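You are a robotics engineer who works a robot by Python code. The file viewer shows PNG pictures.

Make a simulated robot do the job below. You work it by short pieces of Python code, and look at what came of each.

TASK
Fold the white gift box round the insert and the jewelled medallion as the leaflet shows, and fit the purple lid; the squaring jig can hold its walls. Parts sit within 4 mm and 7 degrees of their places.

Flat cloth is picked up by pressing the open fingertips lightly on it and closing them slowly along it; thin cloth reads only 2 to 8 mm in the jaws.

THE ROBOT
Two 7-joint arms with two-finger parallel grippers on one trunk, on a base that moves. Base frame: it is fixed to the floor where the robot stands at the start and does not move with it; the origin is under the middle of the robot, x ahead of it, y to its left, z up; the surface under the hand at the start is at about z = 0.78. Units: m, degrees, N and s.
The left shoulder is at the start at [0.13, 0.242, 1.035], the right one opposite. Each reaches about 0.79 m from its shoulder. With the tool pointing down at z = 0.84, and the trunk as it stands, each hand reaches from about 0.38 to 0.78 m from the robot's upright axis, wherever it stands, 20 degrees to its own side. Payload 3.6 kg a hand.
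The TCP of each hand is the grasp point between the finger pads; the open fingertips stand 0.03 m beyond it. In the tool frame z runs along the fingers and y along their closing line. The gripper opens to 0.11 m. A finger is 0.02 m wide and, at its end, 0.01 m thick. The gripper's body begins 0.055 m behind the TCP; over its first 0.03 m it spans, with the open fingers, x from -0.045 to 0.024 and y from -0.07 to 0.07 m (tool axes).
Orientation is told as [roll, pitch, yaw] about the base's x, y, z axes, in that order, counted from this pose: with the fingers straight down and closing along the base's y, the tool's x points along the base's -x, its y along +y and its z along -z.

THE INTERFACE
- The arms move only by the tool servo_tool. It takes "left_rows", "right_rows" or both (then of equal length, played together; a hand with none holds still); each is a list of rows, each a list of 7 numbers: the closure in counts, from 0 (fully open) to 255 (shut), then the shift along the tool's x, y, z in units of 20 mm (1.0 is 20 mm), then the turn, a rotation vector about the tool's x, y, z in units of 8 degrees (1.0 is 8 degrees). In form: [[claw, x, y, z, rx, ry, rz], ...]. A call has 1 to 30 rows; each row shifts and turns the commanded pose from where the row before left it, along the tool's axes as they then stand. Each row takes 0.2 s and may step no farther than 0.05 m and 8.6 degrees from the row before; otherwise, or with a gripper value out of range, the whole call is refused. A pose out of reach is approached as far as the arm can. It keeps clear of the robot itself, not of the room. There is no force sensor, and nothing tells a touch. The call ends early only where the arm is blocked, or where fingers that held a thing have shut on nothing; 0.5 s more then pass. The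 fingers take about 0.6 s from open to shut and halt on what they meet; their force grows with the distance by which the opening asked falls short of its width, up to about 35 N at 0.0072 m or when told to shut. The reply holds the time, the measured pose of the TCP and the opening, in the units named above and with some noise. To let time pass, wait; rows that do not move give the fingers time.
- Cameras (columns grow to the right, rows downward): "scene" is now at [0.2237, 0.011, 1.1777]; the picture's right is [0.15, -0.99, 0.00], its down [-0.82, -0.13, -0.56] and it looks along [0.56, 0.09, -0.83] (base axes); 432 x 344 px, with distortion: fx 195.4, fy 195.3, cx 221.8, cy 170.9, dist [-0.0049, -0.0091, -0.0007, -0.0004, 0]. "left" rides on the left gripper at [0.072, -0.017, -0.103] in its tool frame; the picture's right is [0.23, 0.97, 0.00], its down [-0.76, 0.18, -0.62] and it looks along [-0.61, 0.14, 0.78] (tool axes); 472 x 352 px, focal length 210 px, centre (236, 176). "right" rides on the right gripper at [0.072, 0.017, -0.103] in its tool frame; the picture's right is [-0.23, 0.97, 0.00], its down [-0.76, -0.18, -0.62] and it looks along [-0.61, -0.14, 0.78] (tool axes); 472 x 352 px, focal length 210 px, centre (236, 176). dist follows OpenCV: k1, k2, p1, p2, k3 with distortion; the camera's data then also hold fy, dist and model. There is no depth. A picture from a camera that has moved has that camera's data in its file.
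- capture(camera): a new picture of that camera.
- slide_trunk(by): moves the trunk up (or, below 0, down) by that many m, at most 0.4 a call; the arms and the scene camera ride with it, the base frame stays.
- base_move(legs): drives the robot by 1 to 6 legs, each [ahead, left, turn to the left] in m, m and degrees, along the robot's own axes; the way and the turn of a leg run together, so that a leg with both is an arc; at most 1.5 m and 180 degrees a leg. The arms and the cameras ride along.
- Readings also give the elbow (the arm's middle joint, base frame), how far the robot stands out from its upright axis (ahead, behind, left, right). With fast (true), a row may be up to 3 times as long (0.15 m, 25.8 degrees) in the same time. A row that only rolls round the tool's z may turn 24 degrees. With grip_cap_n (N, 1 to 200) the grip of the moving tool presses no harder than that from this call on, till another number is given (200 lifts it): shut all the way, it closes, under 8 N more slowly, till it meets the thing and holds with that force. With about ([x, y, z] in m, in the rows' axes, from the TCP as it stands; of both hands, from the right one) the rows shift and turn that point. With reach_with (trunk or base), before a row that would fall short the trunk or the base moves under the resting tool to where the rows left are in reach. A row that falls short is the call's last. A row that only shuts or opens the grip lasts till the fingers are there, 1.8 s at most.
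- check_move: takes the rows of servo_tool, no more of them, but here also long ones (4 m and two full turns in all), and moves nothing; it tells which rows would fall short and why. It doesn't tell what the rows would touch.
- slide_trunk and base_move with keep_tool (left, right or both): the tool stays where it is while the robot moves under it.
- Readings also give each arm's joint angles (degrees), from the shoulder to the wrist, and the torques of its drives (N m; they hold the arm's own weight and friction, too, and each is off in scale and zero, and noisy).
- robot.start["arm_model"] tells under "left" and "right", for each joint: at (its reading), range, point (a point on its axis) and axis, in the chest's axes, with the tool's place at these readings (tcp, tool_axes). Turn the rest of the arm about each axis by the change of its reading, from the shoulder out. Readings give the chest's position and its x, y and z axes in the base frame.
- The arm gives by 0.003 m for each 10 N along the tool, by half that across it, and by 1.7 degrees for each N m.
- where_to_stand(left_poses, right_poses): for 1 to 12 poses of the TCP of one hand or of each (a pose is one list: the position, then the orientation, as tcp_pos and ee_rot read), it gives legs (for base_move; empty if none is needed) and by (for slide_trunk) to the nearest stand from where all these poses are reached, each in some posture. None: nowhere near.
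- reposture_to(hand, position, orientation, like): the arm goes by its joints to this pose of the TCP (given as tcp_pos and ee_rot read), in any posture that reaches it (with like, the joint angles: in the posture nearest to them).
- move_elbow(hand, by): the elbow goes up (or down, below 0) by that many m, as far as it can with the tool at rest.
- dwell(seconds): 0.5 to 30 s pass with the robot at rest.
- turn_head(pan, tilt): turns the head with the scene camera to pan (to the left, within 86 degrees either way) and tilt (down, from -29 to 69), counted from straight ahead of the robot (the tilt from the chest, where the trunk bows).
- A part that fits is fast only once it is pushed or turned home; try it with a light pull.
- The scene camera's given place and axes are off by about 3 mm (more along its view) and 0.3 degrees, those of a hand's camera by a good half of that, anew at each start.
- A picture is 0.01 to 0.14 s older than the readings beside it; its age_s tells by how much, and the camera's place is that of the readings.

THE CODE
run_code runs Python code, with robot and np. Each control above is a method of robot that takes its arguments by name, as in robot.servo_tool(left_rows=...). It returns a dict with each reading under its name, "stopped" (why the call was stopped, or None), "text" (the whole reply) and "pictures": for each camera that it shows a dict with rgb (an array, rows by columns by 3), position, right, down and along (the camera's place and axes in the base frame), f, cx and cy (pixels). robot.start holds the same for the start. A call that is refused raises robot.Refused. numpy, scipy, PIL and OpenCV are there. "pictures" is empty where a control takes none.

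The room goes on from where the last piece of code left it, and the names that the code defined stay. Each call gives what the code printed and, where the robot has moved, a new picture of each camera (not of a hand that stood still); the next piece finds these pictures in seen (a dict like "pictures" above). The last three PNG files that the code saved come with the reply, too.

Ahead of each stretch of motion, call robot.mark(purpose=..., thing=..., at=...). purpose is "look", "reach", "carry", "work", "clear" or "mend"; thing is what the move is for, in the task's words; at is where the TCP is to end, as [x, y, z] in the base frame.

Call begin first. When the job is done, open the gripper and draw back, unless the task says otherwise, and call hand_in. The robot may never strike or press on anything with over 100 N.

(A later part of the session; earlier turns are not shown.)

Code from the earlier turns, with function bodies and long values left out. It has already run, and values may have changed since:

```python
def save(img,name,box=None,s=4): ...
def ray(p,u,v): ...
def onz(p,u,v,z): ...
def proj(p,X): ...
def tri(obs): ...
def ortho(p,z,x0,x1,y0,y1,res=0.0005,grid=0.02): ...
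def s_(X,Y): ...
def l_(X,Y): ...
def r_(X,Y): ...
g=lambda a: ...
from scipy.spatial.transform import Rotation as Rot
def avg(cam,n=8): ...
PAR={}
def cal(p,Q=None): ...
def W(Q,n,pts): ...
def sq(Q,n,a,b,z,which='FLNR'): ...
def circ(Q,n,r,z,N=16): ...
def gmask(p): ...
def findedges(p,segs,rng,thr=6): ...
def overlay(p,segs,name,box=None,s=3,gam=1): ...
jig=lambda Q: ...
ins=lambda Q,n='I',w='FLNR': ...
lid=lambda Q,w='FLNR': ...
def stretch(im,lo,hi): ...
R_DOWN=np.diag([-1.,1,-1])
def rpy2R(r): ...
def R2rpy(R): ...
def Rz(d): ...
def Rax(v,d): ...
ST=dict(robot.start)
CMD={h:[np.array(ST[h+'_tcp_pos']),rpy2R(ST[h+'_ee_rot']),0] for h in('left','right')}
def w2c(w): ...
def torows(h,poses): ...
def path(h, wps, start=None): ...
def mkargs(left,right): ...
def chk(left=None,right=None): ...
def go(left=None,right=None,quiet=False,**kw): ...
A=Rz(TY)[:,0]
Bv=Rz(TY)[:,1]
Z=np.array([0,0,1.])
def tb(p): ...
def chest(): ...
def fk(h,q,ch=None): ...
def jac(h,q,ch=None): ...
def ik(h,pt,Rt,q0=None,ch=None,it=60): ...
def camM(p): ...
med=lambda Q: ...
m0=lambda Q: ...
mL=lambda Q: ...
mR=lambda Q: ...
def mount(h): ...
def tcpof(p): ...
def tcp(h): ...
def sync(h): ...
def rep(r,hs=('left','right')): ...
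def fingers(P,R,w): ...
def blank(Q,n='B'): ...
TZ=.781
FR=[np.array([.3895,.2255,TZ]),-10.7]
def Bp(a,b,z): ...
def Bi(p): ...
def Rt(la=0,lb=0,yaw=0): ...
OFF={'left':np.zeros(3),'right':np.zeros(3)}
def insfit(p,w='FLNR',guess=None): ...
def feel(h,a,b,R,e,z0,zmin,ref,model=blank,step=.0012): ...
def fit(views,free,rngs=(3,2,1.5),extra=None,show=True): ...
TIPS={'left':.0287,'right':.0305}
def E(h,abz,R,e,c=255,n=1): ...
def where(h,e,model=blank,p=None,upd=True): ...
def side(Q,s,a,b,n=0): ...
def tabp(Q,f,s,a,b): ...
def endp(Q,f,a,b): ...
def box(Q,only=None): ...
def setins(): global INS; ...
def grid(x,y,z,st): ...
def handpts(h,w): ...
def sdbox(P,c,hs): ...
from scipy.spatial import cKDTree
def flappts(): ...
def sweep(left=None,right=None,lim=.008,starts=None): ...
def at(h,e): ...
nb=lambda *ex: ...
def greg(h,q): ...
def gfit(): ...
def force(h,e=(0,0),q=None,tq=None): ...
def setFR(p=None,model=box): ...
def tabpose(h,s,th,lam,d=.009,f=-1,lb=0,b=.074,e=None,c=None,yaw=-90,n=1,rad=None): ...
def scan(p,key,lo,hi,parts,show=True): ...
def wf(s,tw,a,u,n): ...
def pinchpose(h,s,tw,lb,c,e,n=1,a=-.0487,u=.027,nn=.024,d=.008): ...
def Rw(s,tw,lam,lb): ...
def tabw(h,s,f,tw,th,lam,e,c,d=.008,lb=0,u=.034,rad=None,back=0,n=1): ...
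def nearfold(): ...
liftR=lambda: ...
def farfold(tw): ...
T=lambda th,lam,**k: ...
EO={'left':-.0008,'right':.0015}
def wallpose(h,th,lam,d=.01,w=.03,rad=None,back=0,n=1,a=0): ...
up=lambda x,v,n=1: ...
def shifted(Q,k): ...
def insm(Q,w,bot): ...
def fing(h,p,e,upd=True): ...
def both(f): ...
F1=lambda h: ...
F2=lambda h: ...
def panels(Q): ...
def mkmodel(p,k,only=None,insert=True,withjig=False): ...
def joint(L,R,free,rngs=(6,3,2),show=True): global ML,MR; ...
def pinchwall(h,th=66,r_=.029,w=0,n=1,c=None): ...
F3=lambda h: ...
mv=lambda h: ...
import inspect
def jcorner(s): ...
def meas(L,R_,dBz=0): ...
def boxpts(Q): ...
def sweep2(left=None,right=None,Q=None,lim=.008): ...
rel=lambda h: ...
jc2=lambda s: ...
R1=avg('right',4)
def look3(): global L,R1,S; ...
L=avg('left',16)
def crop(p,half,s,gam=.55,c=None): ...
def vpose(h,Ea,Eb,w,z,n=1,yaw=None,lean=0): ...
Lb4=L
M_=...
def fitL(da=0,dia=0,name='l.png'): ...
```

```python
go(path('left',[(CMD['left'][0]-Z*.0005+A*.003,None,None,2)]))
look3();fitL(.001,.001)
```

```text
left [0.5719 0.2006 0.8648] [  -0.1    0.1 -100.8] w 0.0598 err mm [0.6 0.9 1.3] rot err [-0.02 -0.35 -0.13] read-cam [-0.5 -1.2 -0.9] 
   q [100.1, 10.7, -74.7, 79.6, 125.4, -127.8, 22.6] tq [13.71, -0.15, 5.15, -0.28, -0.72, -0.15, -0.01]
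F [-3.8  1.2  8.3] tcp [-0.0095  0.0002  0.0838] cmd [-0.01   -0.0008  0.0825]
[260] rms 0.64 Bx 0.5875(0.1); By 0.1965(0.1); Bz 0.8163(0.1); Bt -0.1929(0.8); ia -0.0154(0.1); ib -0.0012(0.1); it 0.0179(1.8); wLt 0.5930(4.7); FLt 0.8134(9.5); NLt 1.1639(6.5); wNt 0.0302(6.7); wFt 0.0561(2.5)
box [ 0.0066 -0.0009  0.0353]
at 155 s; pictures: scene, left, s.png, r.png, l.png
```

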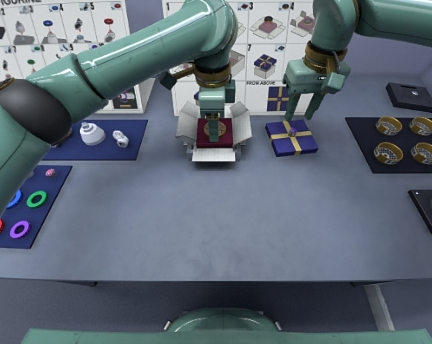

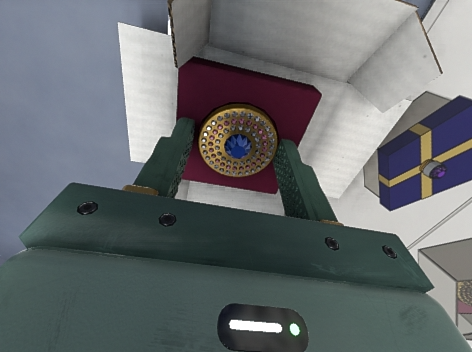

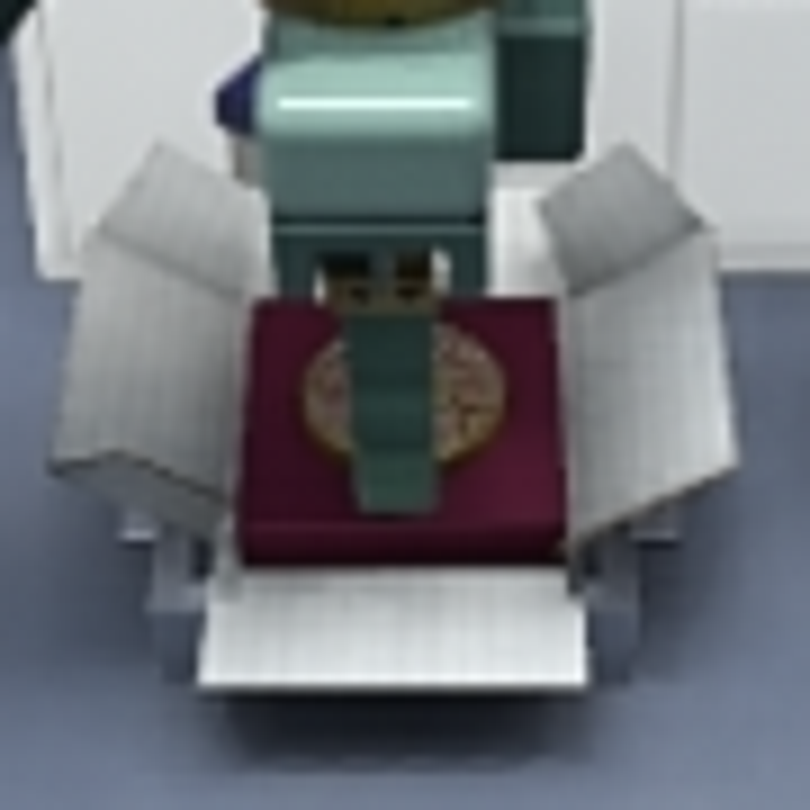

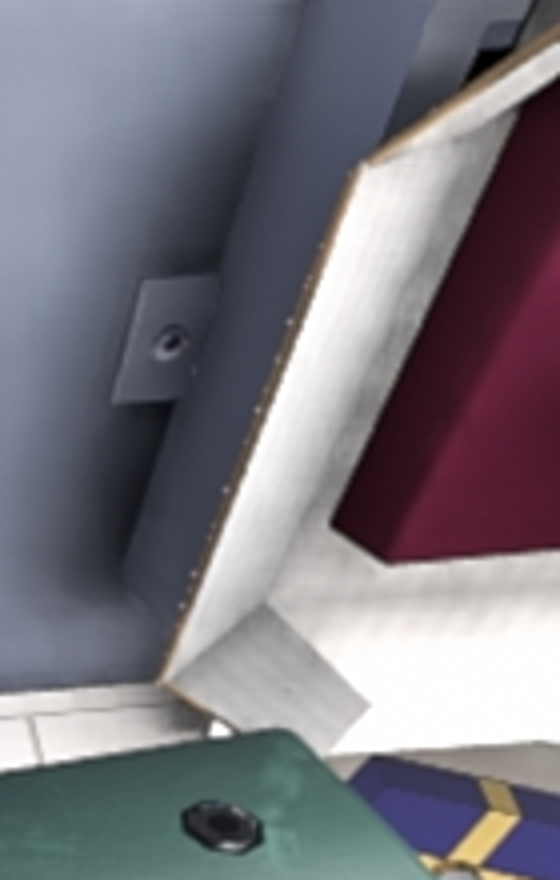

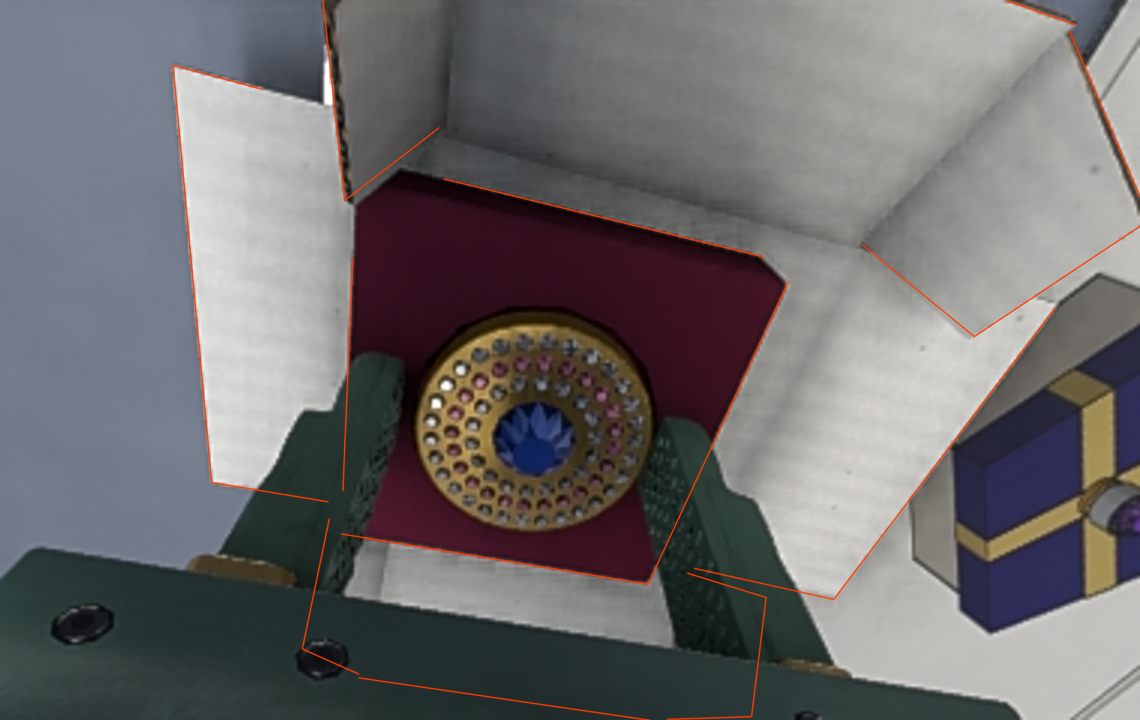

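```python
go(path('left',[(CMD['left'][0]+A*.016+Bv*.0008,None,None,4)]))
look3();fitL(0,.016)
PAR.update(wRt=.7,FRt=1.15,NRt=1.15)
Qs=dict(PAR)
for rg in((10,7,4),(5,3,2),(2,1.5)):
    M_=mkmodel(R1,'dR',only=['wR','FR','NR']);fit([(R1,M_)],['Bx','By','wRt','FRt','NRt'],rg,show=rg[0]==2)
overlay(R1,M_(PAR),'r.png',(332,0,472,220),4);print(Bi([PAR['Bx'],PAR['By'],PAR['Bz']]))
PAR.update(Bx=Qs['Bx'],By=Qs['By'])
```

```text
left [0.5872 0.1983 0.8649] [   0.1    0.1 -100.7] w 0.0595 err mm [0.1 0.8 1.5] rot err [-0.1  -0.48 -0.13] read-cam [-0.  -2.7 -0.8] 
   q [100.0, 9.2, -73.6, 74.6, 123.8, -127.9, 18.9] tq [15.22, 0.16, 5.78, -0.03, -0.54, -0.14, 0.01]
F [-2.8  0.5  5.3] tcp [0.006  0.0008 0.0839] cmd [ 0.006  -0.      0.0825]
[280] rms 0.66 Bx 0.5862(0.1); By 0.1962(0.1); Bz 0.8162(0.1); Bt -0.1934(0.6); ia 0.0013(0.1); ib -0.0002(0.1); it 0.0218(1.4); wLt 0.6032(3.2); FLt 0.7575(8.7); NLt 1.2344(4.6); wNt 0.0230(4.4); wFt 0.0637(2.6)
box [ 0.0054 -0.0014  0.0352]
[130] rms 0.66 Bx 0.5867(0.1); By 0.1978(0.1); wRt 0.6574(1.2); FRt 1.1592(6.2); NRt 1.1529(12.3)
[0.0056 0.0002 0.0352]
at 156 s; pictures: scene, left, s.png, l.png, r.png
```

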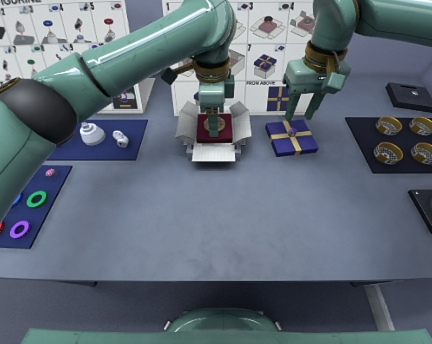

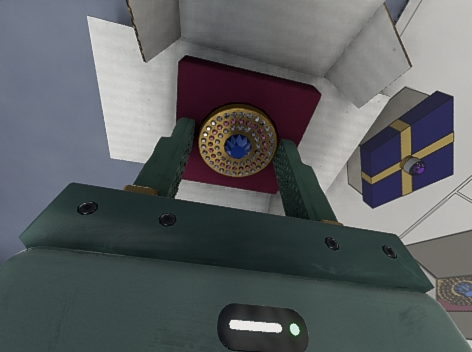

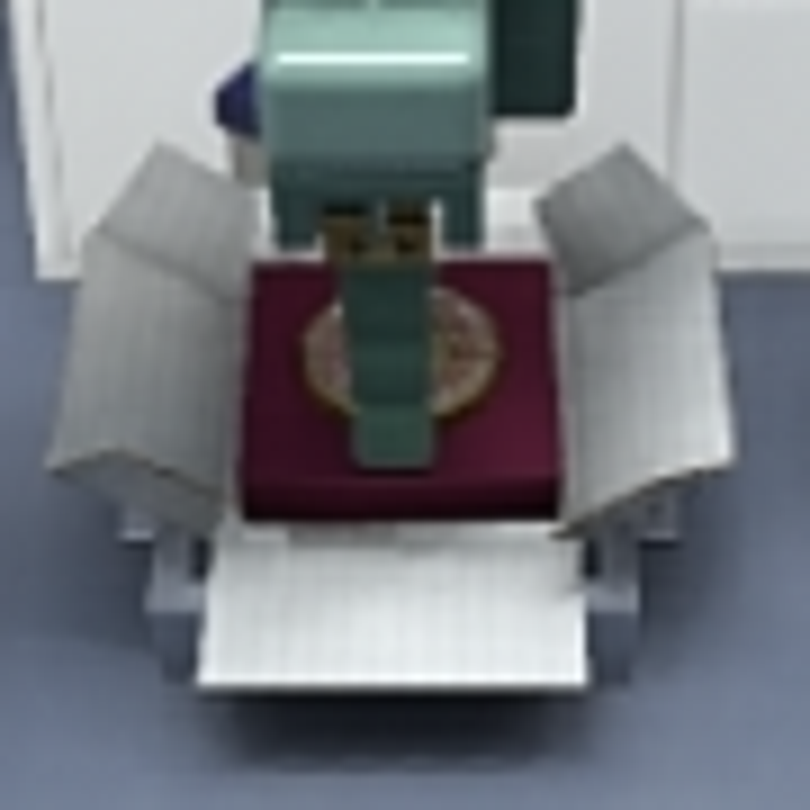

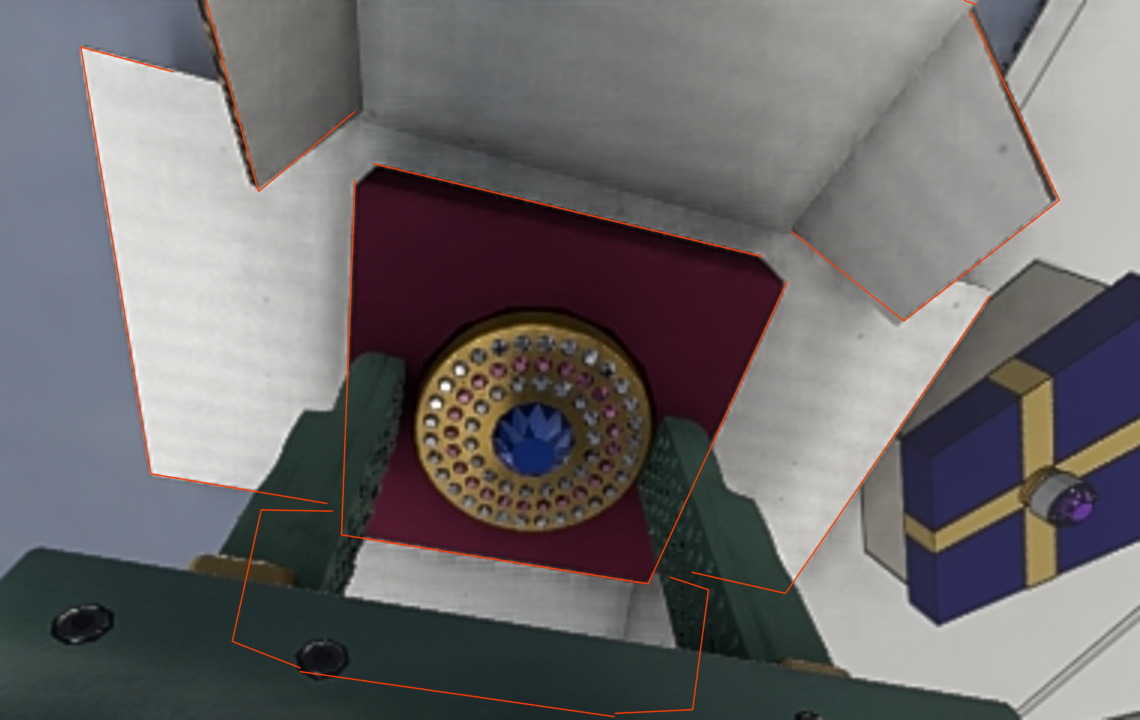

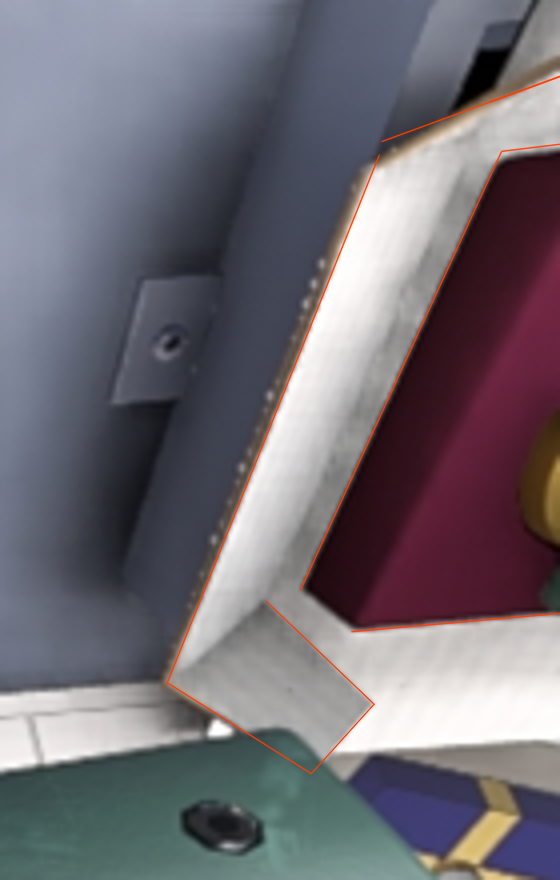

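```python
def sweep2(left=None,right=None,Q=None,lim=.008,Qs=None,starts=None,wd=None):
    Q=Q or PAR;d,_=mkargs(left,right);n=len(list(d.values())[0])
    cur={h:(starts or CMD)[h] for h in('left','right')};wd=dict(wd or {h:ST[h+'_width'] for h in cur})
    for i in range(n):
        m={};Qi=dict(Q,**Qs[i]) if Qs else Q;FP=boxpts(Qi);c0=Bi([Qi['Bx'],Qi['By'],Qi['Bz']])
        for t in((1,) if Qs else (.25,.5,.75,1)):
            PP={}
            for h in cur:
                a=cur[h];b=d[h][i] if h in d else a
                if h in d:wd[h]+=np.clip(.11*(1-b[2]/255)-wd[h],-.006*(4 if Qs else 1),.009*(4 if Qs else 1))
                R=a[1]@Rot.from_rotvec(Rot.from_matrix(a[1].T@b[1]).as_rotvec()*t).as_matrix();Pw=(handpts(h,wd[h])+[0,EO[h],0])@R.T+a[0]+(b[0]-a[0])*t-Rz(FR[1])@OFF[h];P=(Pw-FR[0])@Rz(FR[1]);PP[h]=P
                if h not in d:continue
                Pd=(Pw-[Q['Dx'],Q['Dy'],TZ])@Rz(np.degrees(Q['Dt']));Pi=P-c0
                v={'insert':min(sdbox(Pi,[0,0,.009],[.0445,.0445,.009]).min(),sdbox(Pi,[0,0,.018],[.027,.027,.004]).min(),sdbox(Pi,[0,0,.024],[.008,.008,.006]).min()),
                   'jig':np.maximum(sdbox(P,[0,0,.016],[.066,.066,.0165]),.0515-np.abs(P[:,:2]).max(1)).min(),'table':P[:,2].min(),
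                   'leaflet':(-(P[:,0]-.0875)*.8+P[:,2]*.6).min(),
                   'lid':min(sdbox(Pd,[0,0,.009],[.054,.054,.0095]).min(),sdbox(Pd,[0,0,.026],[.01,.01,.009]).min())}
                for k,tr_ in FP.items():v[k]=tr_.query(Pw,distance_upper_bound=.02)[0].min()
                for k,x in v.items():m[h[0]+'-'+k]=min(x,m.get(h[0]+'-'+k,9))
            m['hands']=min(m.get('hands',9),cKDTree(PP['left']).query(PP['right'],distance_upper_bound=.05)[0].min()-.01)
        for h in d:cur[h]=d[h][i]
        o={k:round(float(x)*1000,1) for k,x in m.items() if x<lim}
        if o:print('row',i+1,o)
    print('swept',n)
OFF['left']=np.array([-.001,0,-.001]);OFF['right']=np.array([.001,.001,0.])
def Rl(yaw,lean): return Rz(FR[1]+yaw)@Rax([1,0,0],lean)@R_DOWN
def under(f,ca,th,r,yaw,lean,depth,back=0,dz=0,n=1,zh=.0335,cb=0):
    # right finger edge touching the outer face of end wall f at its right edge
    R=Rl(yaw,lean);z=Rz(FR[1]).T@R[:,2];t=np.radians(th)
    C=np.array([ca+f*(.05+r*np.cos(t)+.0008*np.sin(t)),cb-.05,zh+r*np.sin(t)-.0008*np.cos(t)+dz])
    return E('right',C+z*(depth-back),R,(f*.01,.01+EO['right']),255,n)
CA=-.006
bq=lambda ca,**k:dict(PAR,**dict(dict(zip(('Bx','By','Bz'),Bp(ca,0,.0343))),wFt=0,wNt=0,**k))
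lp=path('left',[(CMD['left'][0]-A*.013,None,None,5)])
rp=path('right',[E('right',(.04,-.15,.068),Rl(-5,25),(0,0),255,4),under(1,CA,0,.029,-13,45,.008,.03,-.002,4)])
sweep2(None,rp,bq(CA));chk(lp,rp)
plan=[(0,.029,-13,45,.008,.012,-.002),(0,.029,-13,45,.008,0,-.002),(8,.029,-13,46,.009),(18,.030,-12,48,.010),(30,.032,-10,51,.012),(42,.034,-8,54,.014),(53,.036,-6,56,.015),(64,.036,-5,57,.015)]
rp2=path('right',[under(1,CA,*x) for x in plan],start=rp[-1])
sweep2(None,rp2,bq(CA),Qs=[{'wFt':np.radians(x[0])} for x in plan],starts={'left':lp[-1],'right':rp[-1]},wd={'left':.06,'right':0},lim=.012);chk(lp,rp+rp2)
for x in(rp[-1],rp2[1],rp2[-1]):print(ik('right',x[0],x[1]))
```

```text
swept 8
every row is in reach
row 1 {'r-jig': 3.2, 'r-leaflet': 10.7, 'r-wF': 2.6}
row 2 {'r-jig': 2.6, 'r-table': 10.9, 'r-leaflet': 4.1, 'r-wF': 1.9}
row 3 {'r-jig': 2.4, 'r-leaflet': 7.1, 'r-wF': 1.2, 'hands': 11.0}
row 4 {'r-jig': 3.3, 'r-leaflet': 8.3, 'r-wF': 1.2}
row 5 {'r-jig': 4.1, 'r-leaflet': 5.4, 'r-wF': 2.0}
row 6 {'r-jig': 3.4, 'r-leaflet': 4.1, 'r-wF': 0.6}
row 7 {'r-jig': 4.3, 'r-leaflet': 5.0, 'r-wF': 0.7, 'r-FR': 9.1}
row 8 {'r-jig': 8.1, 'r-leaflet': 9.4, 'r-wF': 1.5, 'r-FR': 3.7}
swept 8
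every row is in reach
(array([  95.,   31.,  -80.,   76.,  -90.,   64., -149.]), np.float64(0.0), array([ 0.3247, -0.1645,  0.9764]))
(array([  93.,   27.,  -80.,   73.,  -91.,   61., -149.]), np.float64(0.0), array([ 0.3346, -0.147 ,  0.966 ]))
(array([  85.,   27.,  -66.,   71.,  -87.,   69., -167.]), np.float64(0.0), array([ 0.3256, -0.1434,  0.9326]))
at 156 s; pictures: scene
```

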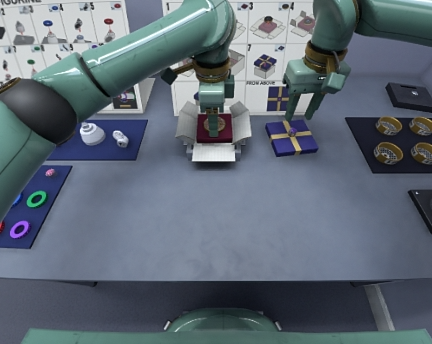

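```python
robot.mark(purpose='reach',thing='far end wall of the white gift box',at=list(map(float,rp2[1][0])))
go(lp,rp)
look3();fitL(-.012,0)
R1=avg('right',8)
ex=np.array([[Bp(.0875+.75*z,-.2,z),Bp(.0875+.75*z,.1,z)] for z in(.01,)])
overlay(R1,np.concatenate([mkmodel(R1,'dR')(PAR),jig(PAR),ex]),'r.png',(130,0,400,230),4)
```

```text
left [0.5742 0.2008 0.8644] [  -0.4    0.1 -100.7] w 0.0599 err mm [-0.2  0.9  0.9] rot err [-0.02 -0.04 -0.08] read-cam [ 1.8 -1.1  0.4] 
   q [100.3, 10.6, -74.7, 78.4, 125.4, -127.7, 21.5] tq [13.31, -0.4, 5.09, 1.03, 0.21, 0.12, 0.05]
right [0.6323 0.089  0.8418] [ 45.1   0.3 -24.2] w 0.0003 err mm [-3.6 -2.8  1.8] rot err [ 0.25  0.22 -0.42] read-cam [ 1.7  0.4 -1.9] 
   q [94.5, 32.1, -78.9, 77.4, -91.1, 63.9, -148.7] tq [22.34, -0.02, 6.83, 0.49, 0.39, -0.24, -0.02]
F [1.5 0.4 6.9] tcp [-0.0073  0.0008  0.0834] cmd [-0.007  -0.      0.0825]
[280] rms 0.59 Bx 0.5738(0.1); By 0.1988(0.1); Bz 0.8156(0.1); Bt -0.1895(0.6); ia 0.0017(0.1); ib -0.0004(0.1); it 0.0239(1.4); wLt 0.6020(3.1); FLt 0.8476(6.4); NLt 1.2368(4.8); wNt 0.0426(4.6); wFt 0.0796(2.6)
box [-0.0073 -0.0013  0.0346]
at 158 s; pictures: scene, right, left, s.png, l.png, r.png
```

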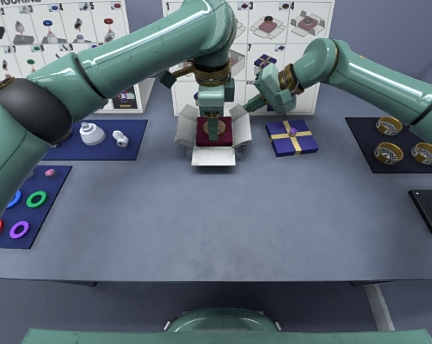

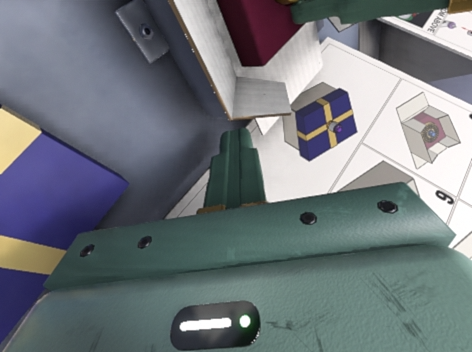

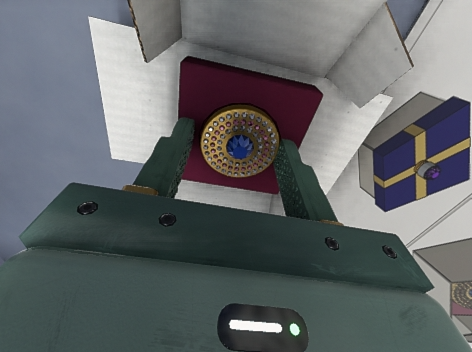

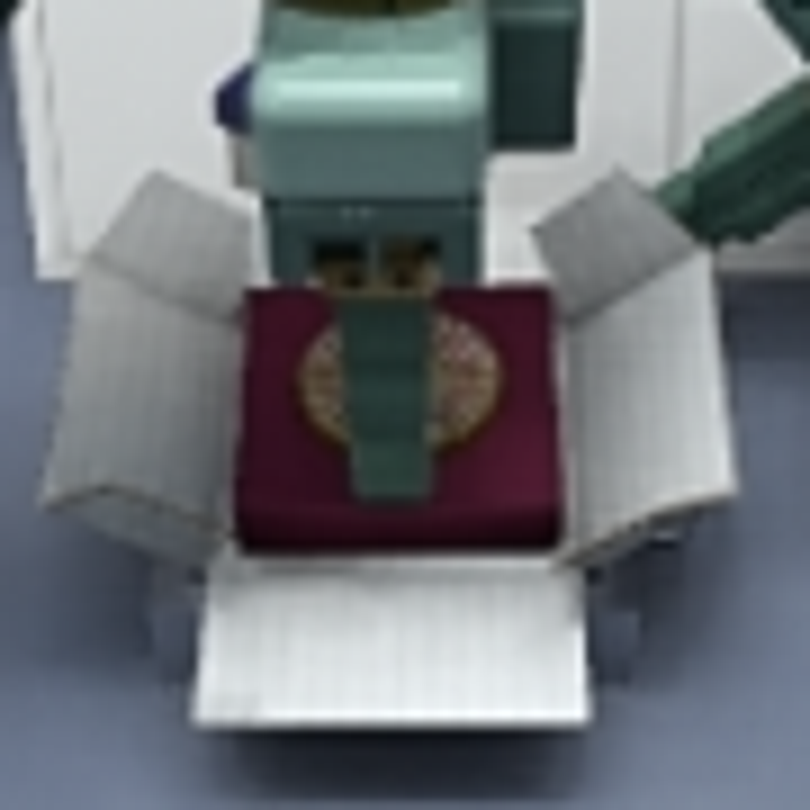

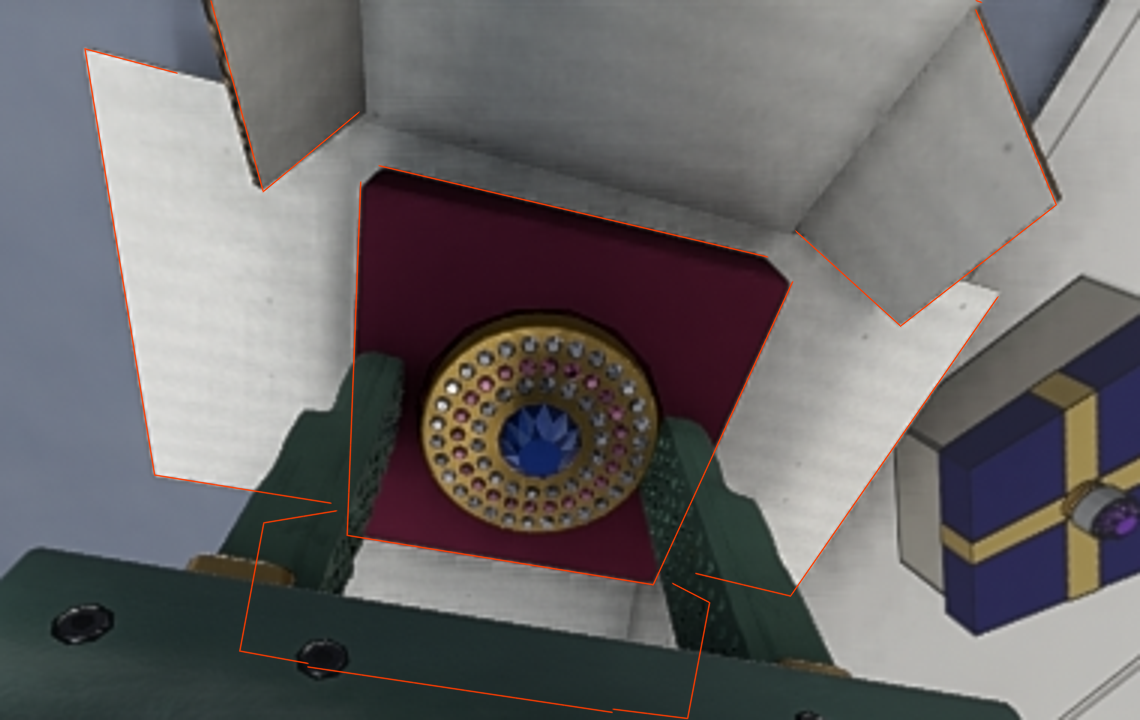

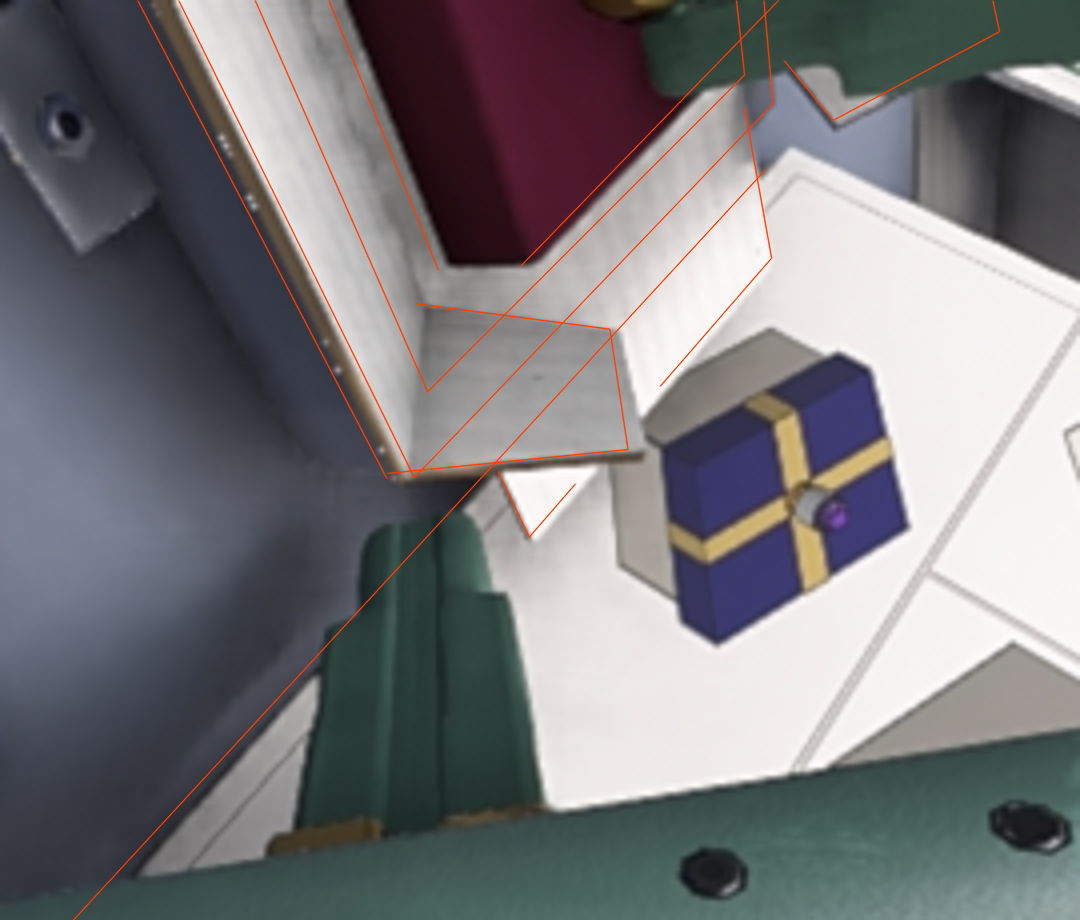

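```python
QL=dict(PAR)
PAR.update(wFt=.05)
for rg in((8,5,3),(4,3,2),(2,1.5)):
    M_=mkmodel(R1,'dR',only=['wR','FR','wF']);fit([(R1,M_)],['Bx','By','Bz','wRt','FRt','wFt'],rg,show=rg[0]==2)
bR=Bi([PAR['Bx'],PAR['By'],PAR['Bz']]);print(bR)
P_,Rr=tcpof(R1)
fe=np.array([[P_+Rr@[.01,y+EO['right'],TIPS['right']],P_+Rr@[.01,y+EO['right'],.01]] for y in(-.01,0,.01)])
overlay(R1,np.concatenate([M_(PAR),fe]),'r.png',(130,0,400,230),4)
off=bR-[-.0062,-.0005,.0343]+Rz(FR[1]).T@(CMD['right'][0]-P_);print('OFF',off)
for o in([(cal(Lb4),447.7,91.7),(cal(R1),130+840/4-.5,353/4-.5)],[(cal(Lb4),415.1,87.7),(cal(R1),130+770/4-.5,328/4-.5)],[(cal(Lb4),332+118/5-.5,60+626/5-.5),(cal(R1),130+619/4-.5,564/4-.5)],[(cal(Lb4),332+245/5-.5,60+750/5-.5),(cal(R1),130+715/4-.5,644/4-.5)],[(cal(Lb4),332+662/5-.5,60+581/5-.5),(cal(R1),130+908/4-.5,527/4-.5)]):
    X,e=tri(o);q=Bi(X);print(q,np.round(e,4),'a0:',q[0]-q[2]*.75)
PAR.update(Bx=QL['Bx'],By=QL['By'],Bz=QL['Bz'])
```

```text
[142] rms 0.75 Bx 0.5750(0.2); By 0.1998(0.2); Bz 0.8169(0.3); wRt 0.6755(1.7); FRt 1.1441(3.6); wFt 0.0759(3.7)
[-0.0064 -0.      0.0359]
OFF [ 0.0029  0.0039 -0.0002]
[0.1233 0.0601 0.0471] [0.0012 0.0012] a0: 0.08791063941600047
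[0.1141 0.0561 0.0314] [0.0008 0.0008] a0: 0.09062596465683294
[ 0.1187 -0.0295  0.0382] [0.0008 0.0008] a0: 0.09006138252253604
[ 0.1334 -0.0332  0.0624] [0.0006 0.0006] a0: 0.08665416454385824
[0.1428 0.0217 0.0802] [0.0007 0.0007] a0: 0.0826279889289698
at 158 s; pictures: r.png
```

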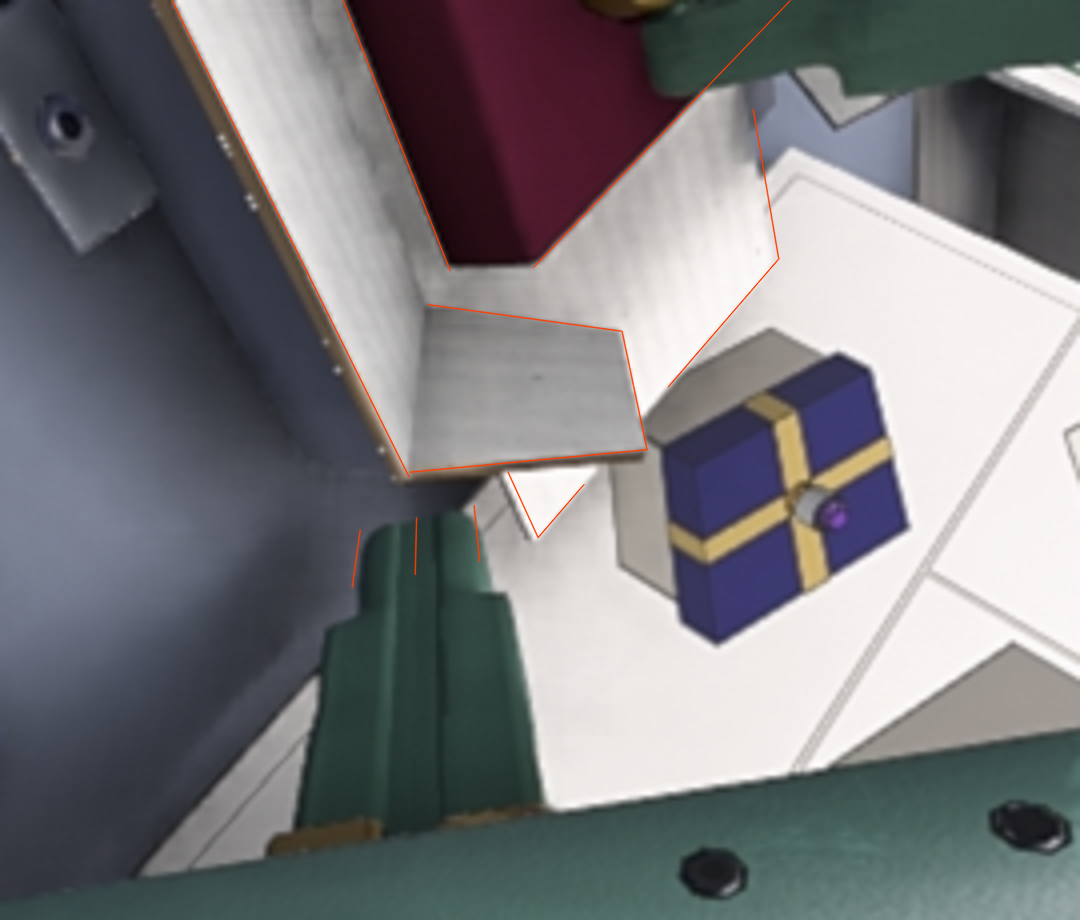

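```python
exec(inspect.getsource(sweep2).replace("(-(P[:,0]-.0875)*.8+P[:,2]*.6)","(-(P[:,0]-.096)*.861+P[:,2]*.508)"))
OFF['right']=np.array([.003,.0035,0.])
plan=[(0,.030,-13,45,.008,.012,-.002),(0,.030,-13,45,.009,0,-.002),(8,.030,-13,46,.010),(18,.030,-12,48,.011),(30,.032,-11,51,.012),(42,.034,-9,54,.014),(53,.035,-7,56,.015),(64,.036,-6,57,.015)]
rp2=path('right',[under(1,CA,*x) for x in plan])
sweep2(None,rp2,bq(CA),Qs=[{'wFt':np.radians(x[0])} for x in plan],lim=.012)
print(force('right'),force('left'))
robot.mark(purpose='work',thing='fold up the far end wall of the white gift box',at=list(map(float,rp2[-1][0])))
go(None,rp2[:4])
print(force('right'));look3();save(R1['rgb'],'r.png',(130,0,400,230),4)
```

```text
row 1 {'r-jig': 4.2, 'r-wF': 3.0}
row 2 {'r-jig': 3.3, 'r-table': 10.2, 'r-leaflet': 8.8, 'r-wF': 2.4}
row 3 {'r-jig': 3.0, 'r-leaflet': 11.3, 'r-wF': 1.4, 'hands': 10.5}
row 4 {'r-jig': 3.5, 'r-leaflet': 10.7, 'r-wF': 1.6, 'hands': 11.5}
row 5 {'r-jig': 3.9, 'r-leaflet': 9.7, 'r-wF': 1.7}
row 6 {'r-jig': 3.4, 'r-leaflet': 8.2, 'r-wF': 0.6, 'r-FR': 12.0}
row 7 {'r-jig': 3.5, 'r-leaflet': 9.0, 'r-wF': 1.0, 'r-FR': 7.9}
row 8 {'r-jig': 8.1, 'r-wF': 1.5, 'r-FR': 3.0}
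swept 8
[ 0.1  0.3 -0.2] [1.5 0.4 6.9]
right [0.6474 0.1131 0.826 ] [ 48.3  -0.2 -23.2] w 0.0003 err mm [-0.5 -2.  -0.8] rot err [ 0.22 -0.32 -0.4 ] read-cam [0.2 0.6 0.1] 
   q [91.7, 27.7, -77.4, 72.6, -89.5, 60.9, -152.0] tq [23.65, -0.95, 7.03, 1.47, 1.09, -0.11, -0.05]
[ 2.  -0.7 -2.4]
F [0.7 0.4 7. ] tcp [-0.0074  0.0008  0.0833] cmd [-0.007  -0.      0.0825]
at 159 s; pictures: scene, right, l.png, s.png, r.png
```

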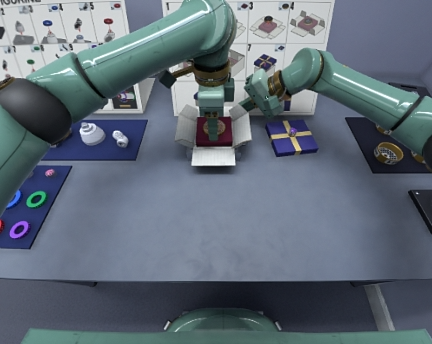

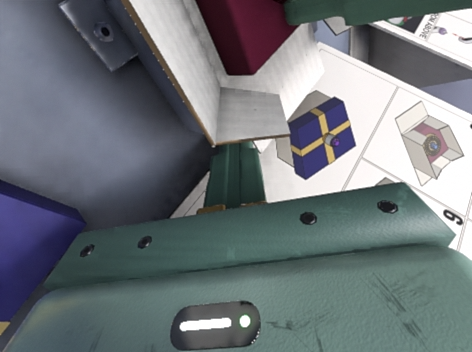

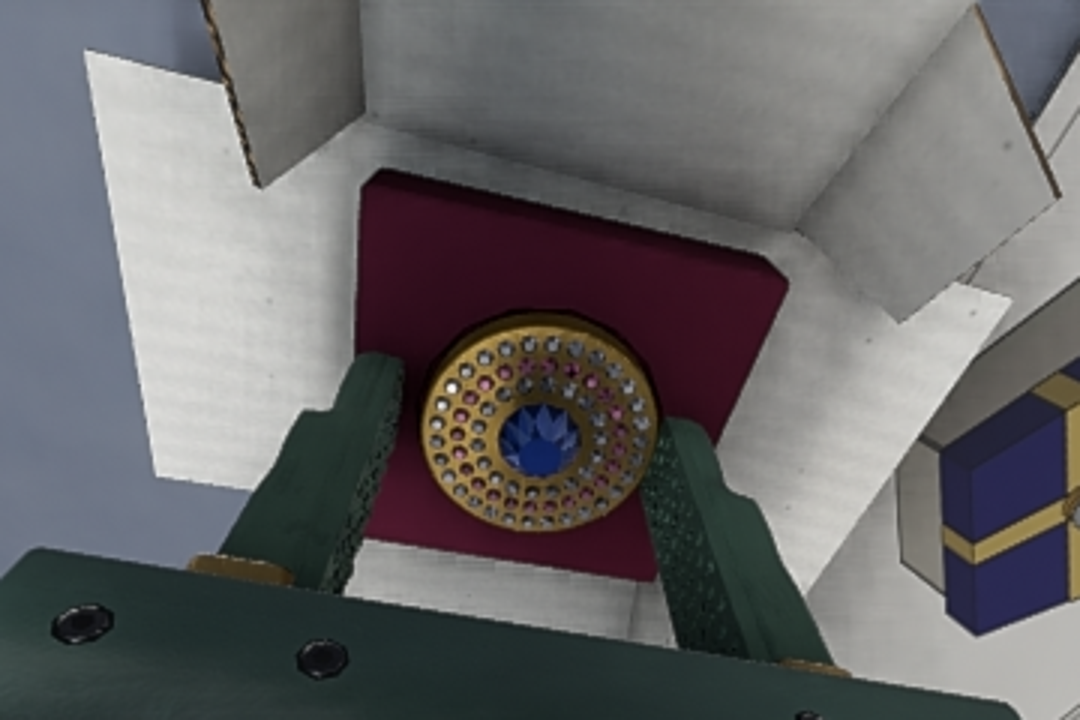

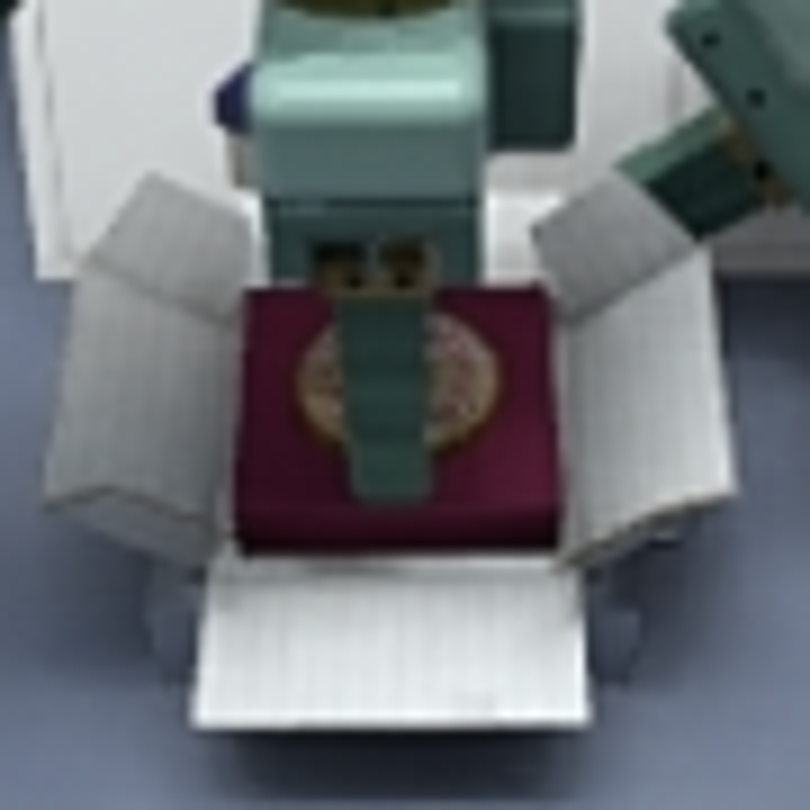

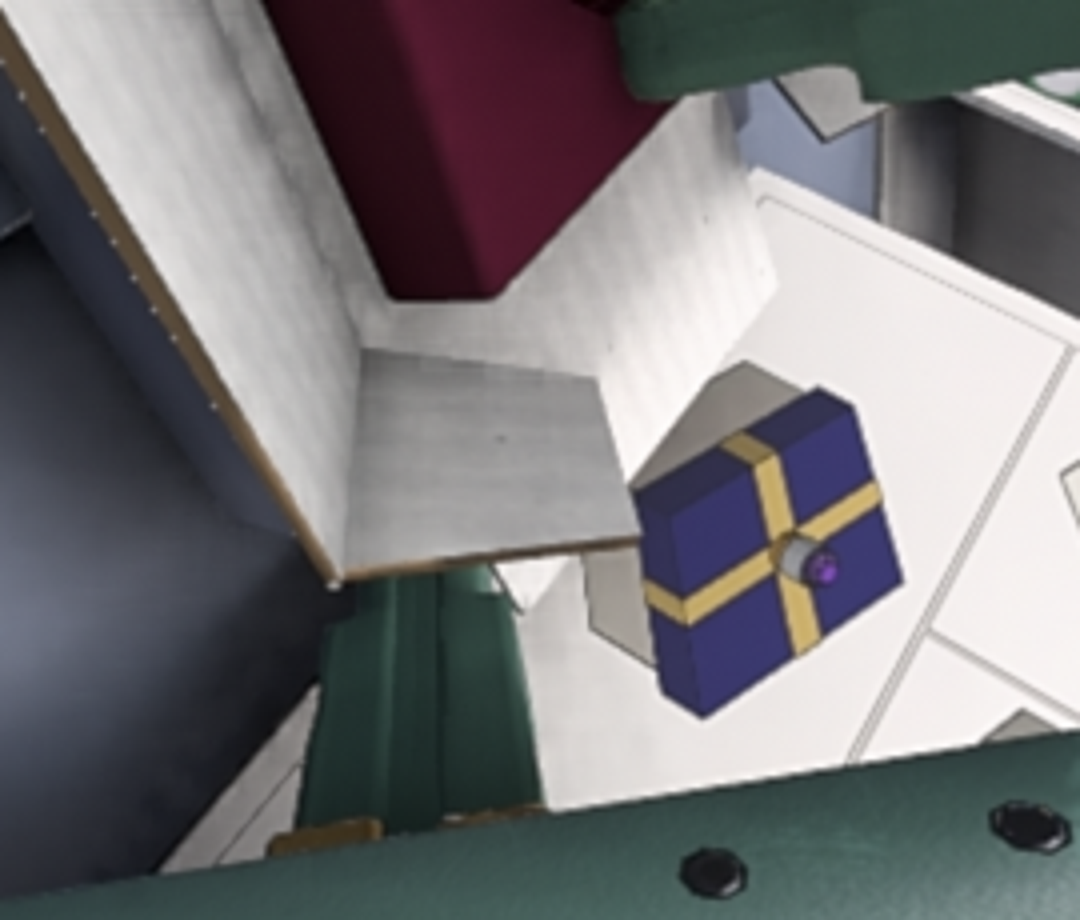

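```python
PAR.update(wFt=.2);fitL(name='a.png')
OFF['right']=OFF['right']+[-.001,.0015,.001]
rp2=path('right',[under(1,CA,*x) for x in plan[4:]])
go(None,rp2)
print(force('right'));look3();save(R1['rgb'],'r.png',(130,0,400,230),4)
```

```text
[283] rms 0.6 Bx 0.5736(0.1); By 0.1989(0.1); Bz 0.8155(0.1); Bt -0.1861(0.6); ia 0.0017(0.1); ib -0.0005(0.1); it 0.0234(1.4); wLt 0.6035(3.1); FLt 0.8497(6.5); NLt 1.2408(4.8); wNt 0.0467(4.5); wFt 0.2112(3.0)
box [-0.0075 -0.0012  0.0345]
right [0.6378 0.1192 0.8463] [ 57.2   0.1 -17.3] w 0.0003 err mm [-0.7 -3.   0.6] rot err [ 0.25  0.01 -0.45] read-cam [ 0.3 -0.7 -1.5] 
   q [88.0, 28.3, -71.3, 71.9, -81.3, 63.5, -164.9] tq [23.05, -1.16, 6.98, 2.91, 1.53, 0.01, -0.03]
[ 2.  -2.7 -2.8]
F [2.  1.8 7.9] tcp [-0.0066  0.0018  0.0827] cmd [-0.007  -0.      0.0825]
at 161 s; pictures: scene, right, l.png, s.png, r.png
```

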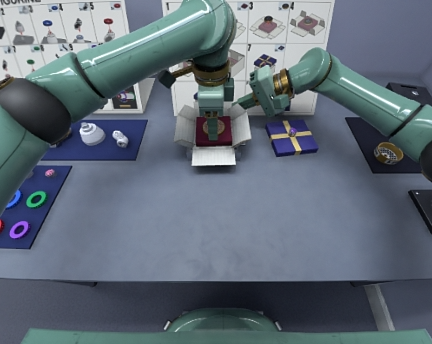

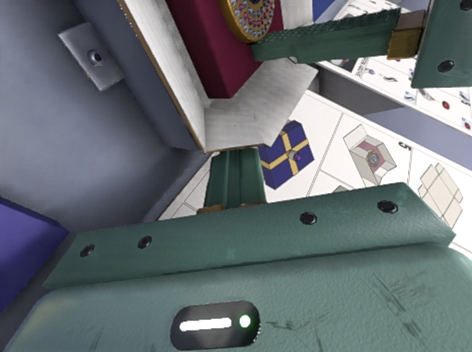

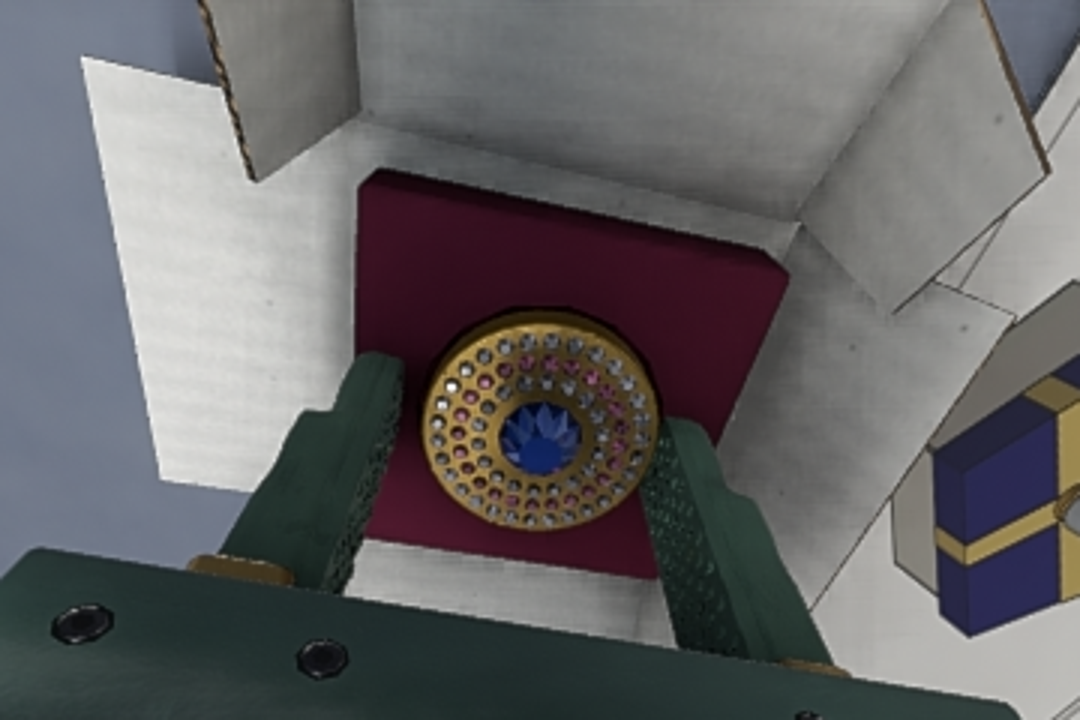

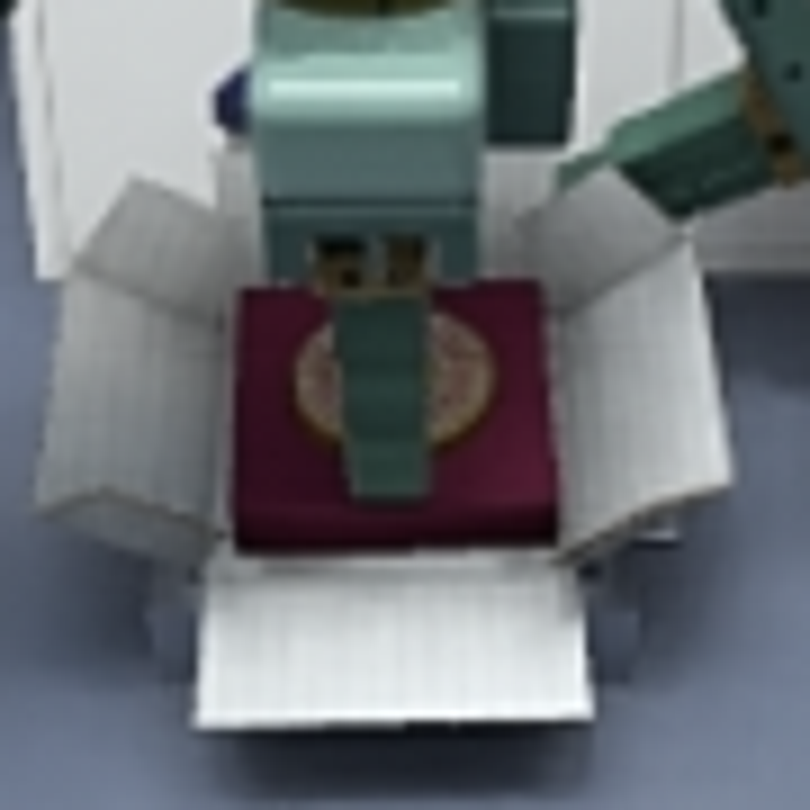

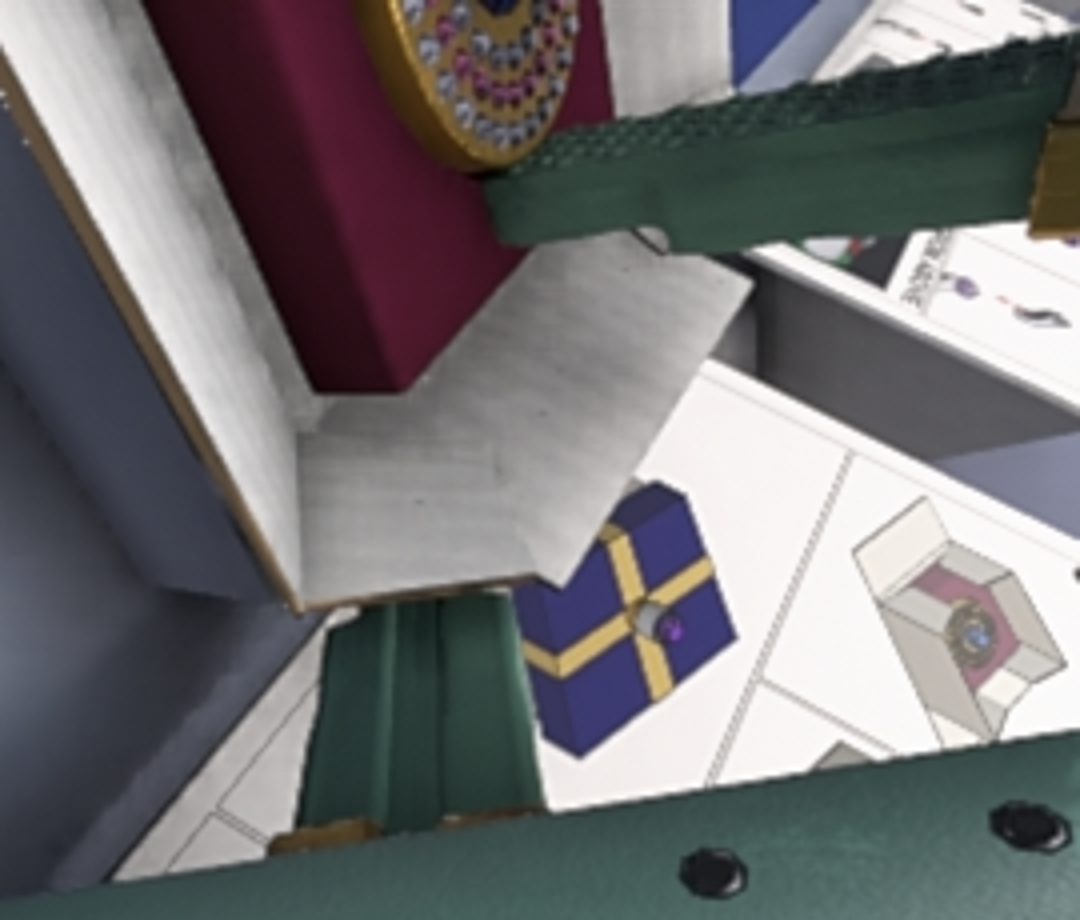

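```python
PAR.update(wFt=.9);fitL(name='a.png')
rp3=path('right',[under(1,CA,40,.04,-8,55,.011,0,0,2)])
sweep2(None,rp3,bq(CA),lim=.006)
robot.mark(purpose='clear',thing='far end wall of the white gift box',at=list(map(float,rp3[-1][0])))
go(None,rp3)
print(force('right'));look3();save(R1['rgb'],'r.png',(130,0,400,230),4)
```

```text
[287] rms 0.67 Bx 0.5750(0.1); By 0.2010(0.1); Bz 0.8151(0.1); Bt -0.1571(0.6); ia 0.0018(0.1); ib -0.0011(0.1); it 0.0124(1.4); wLt 0.5861(3.1); FLt 0.9867(7.9); NLt 1.2167(5.3); wNt 0.0212(4.6); wFt 1.0156(5.8)
box [-0.0065  0.0012  0.0341]
row 1 {'r-jig': 6.0, 'r-wF': 5.7, 'r-FR': 2.9}
row 2 {'r-leaflet': 3.7, 'r-wF': 5.4}
swept 2
right [0.6495 0.1146 0.843 ] [ 55.3  -0.1 -19. ] w 0.0003 err mm [-1.5 -1.5  1.2] rot err [ 0.28 -0.21 -0.16] read-cam [ 1.3  0.3 -1.1] 
   q [89.2, 27.1, -72.3, 69.2, -82.6, 63.5, -163.7] tq [24.22, -0.52, 6.16, 1.16, 0.93, -0.07, -0.06]
[ 0.8 -0.2 -1.1]
F [2.1 0.5 7.1] tcp [-0.007   0.001   0.0825] cmd [-0.007  -0.      0.0825]
at 161 s; pictures: scene, right, l.png, s.png, r.png
```

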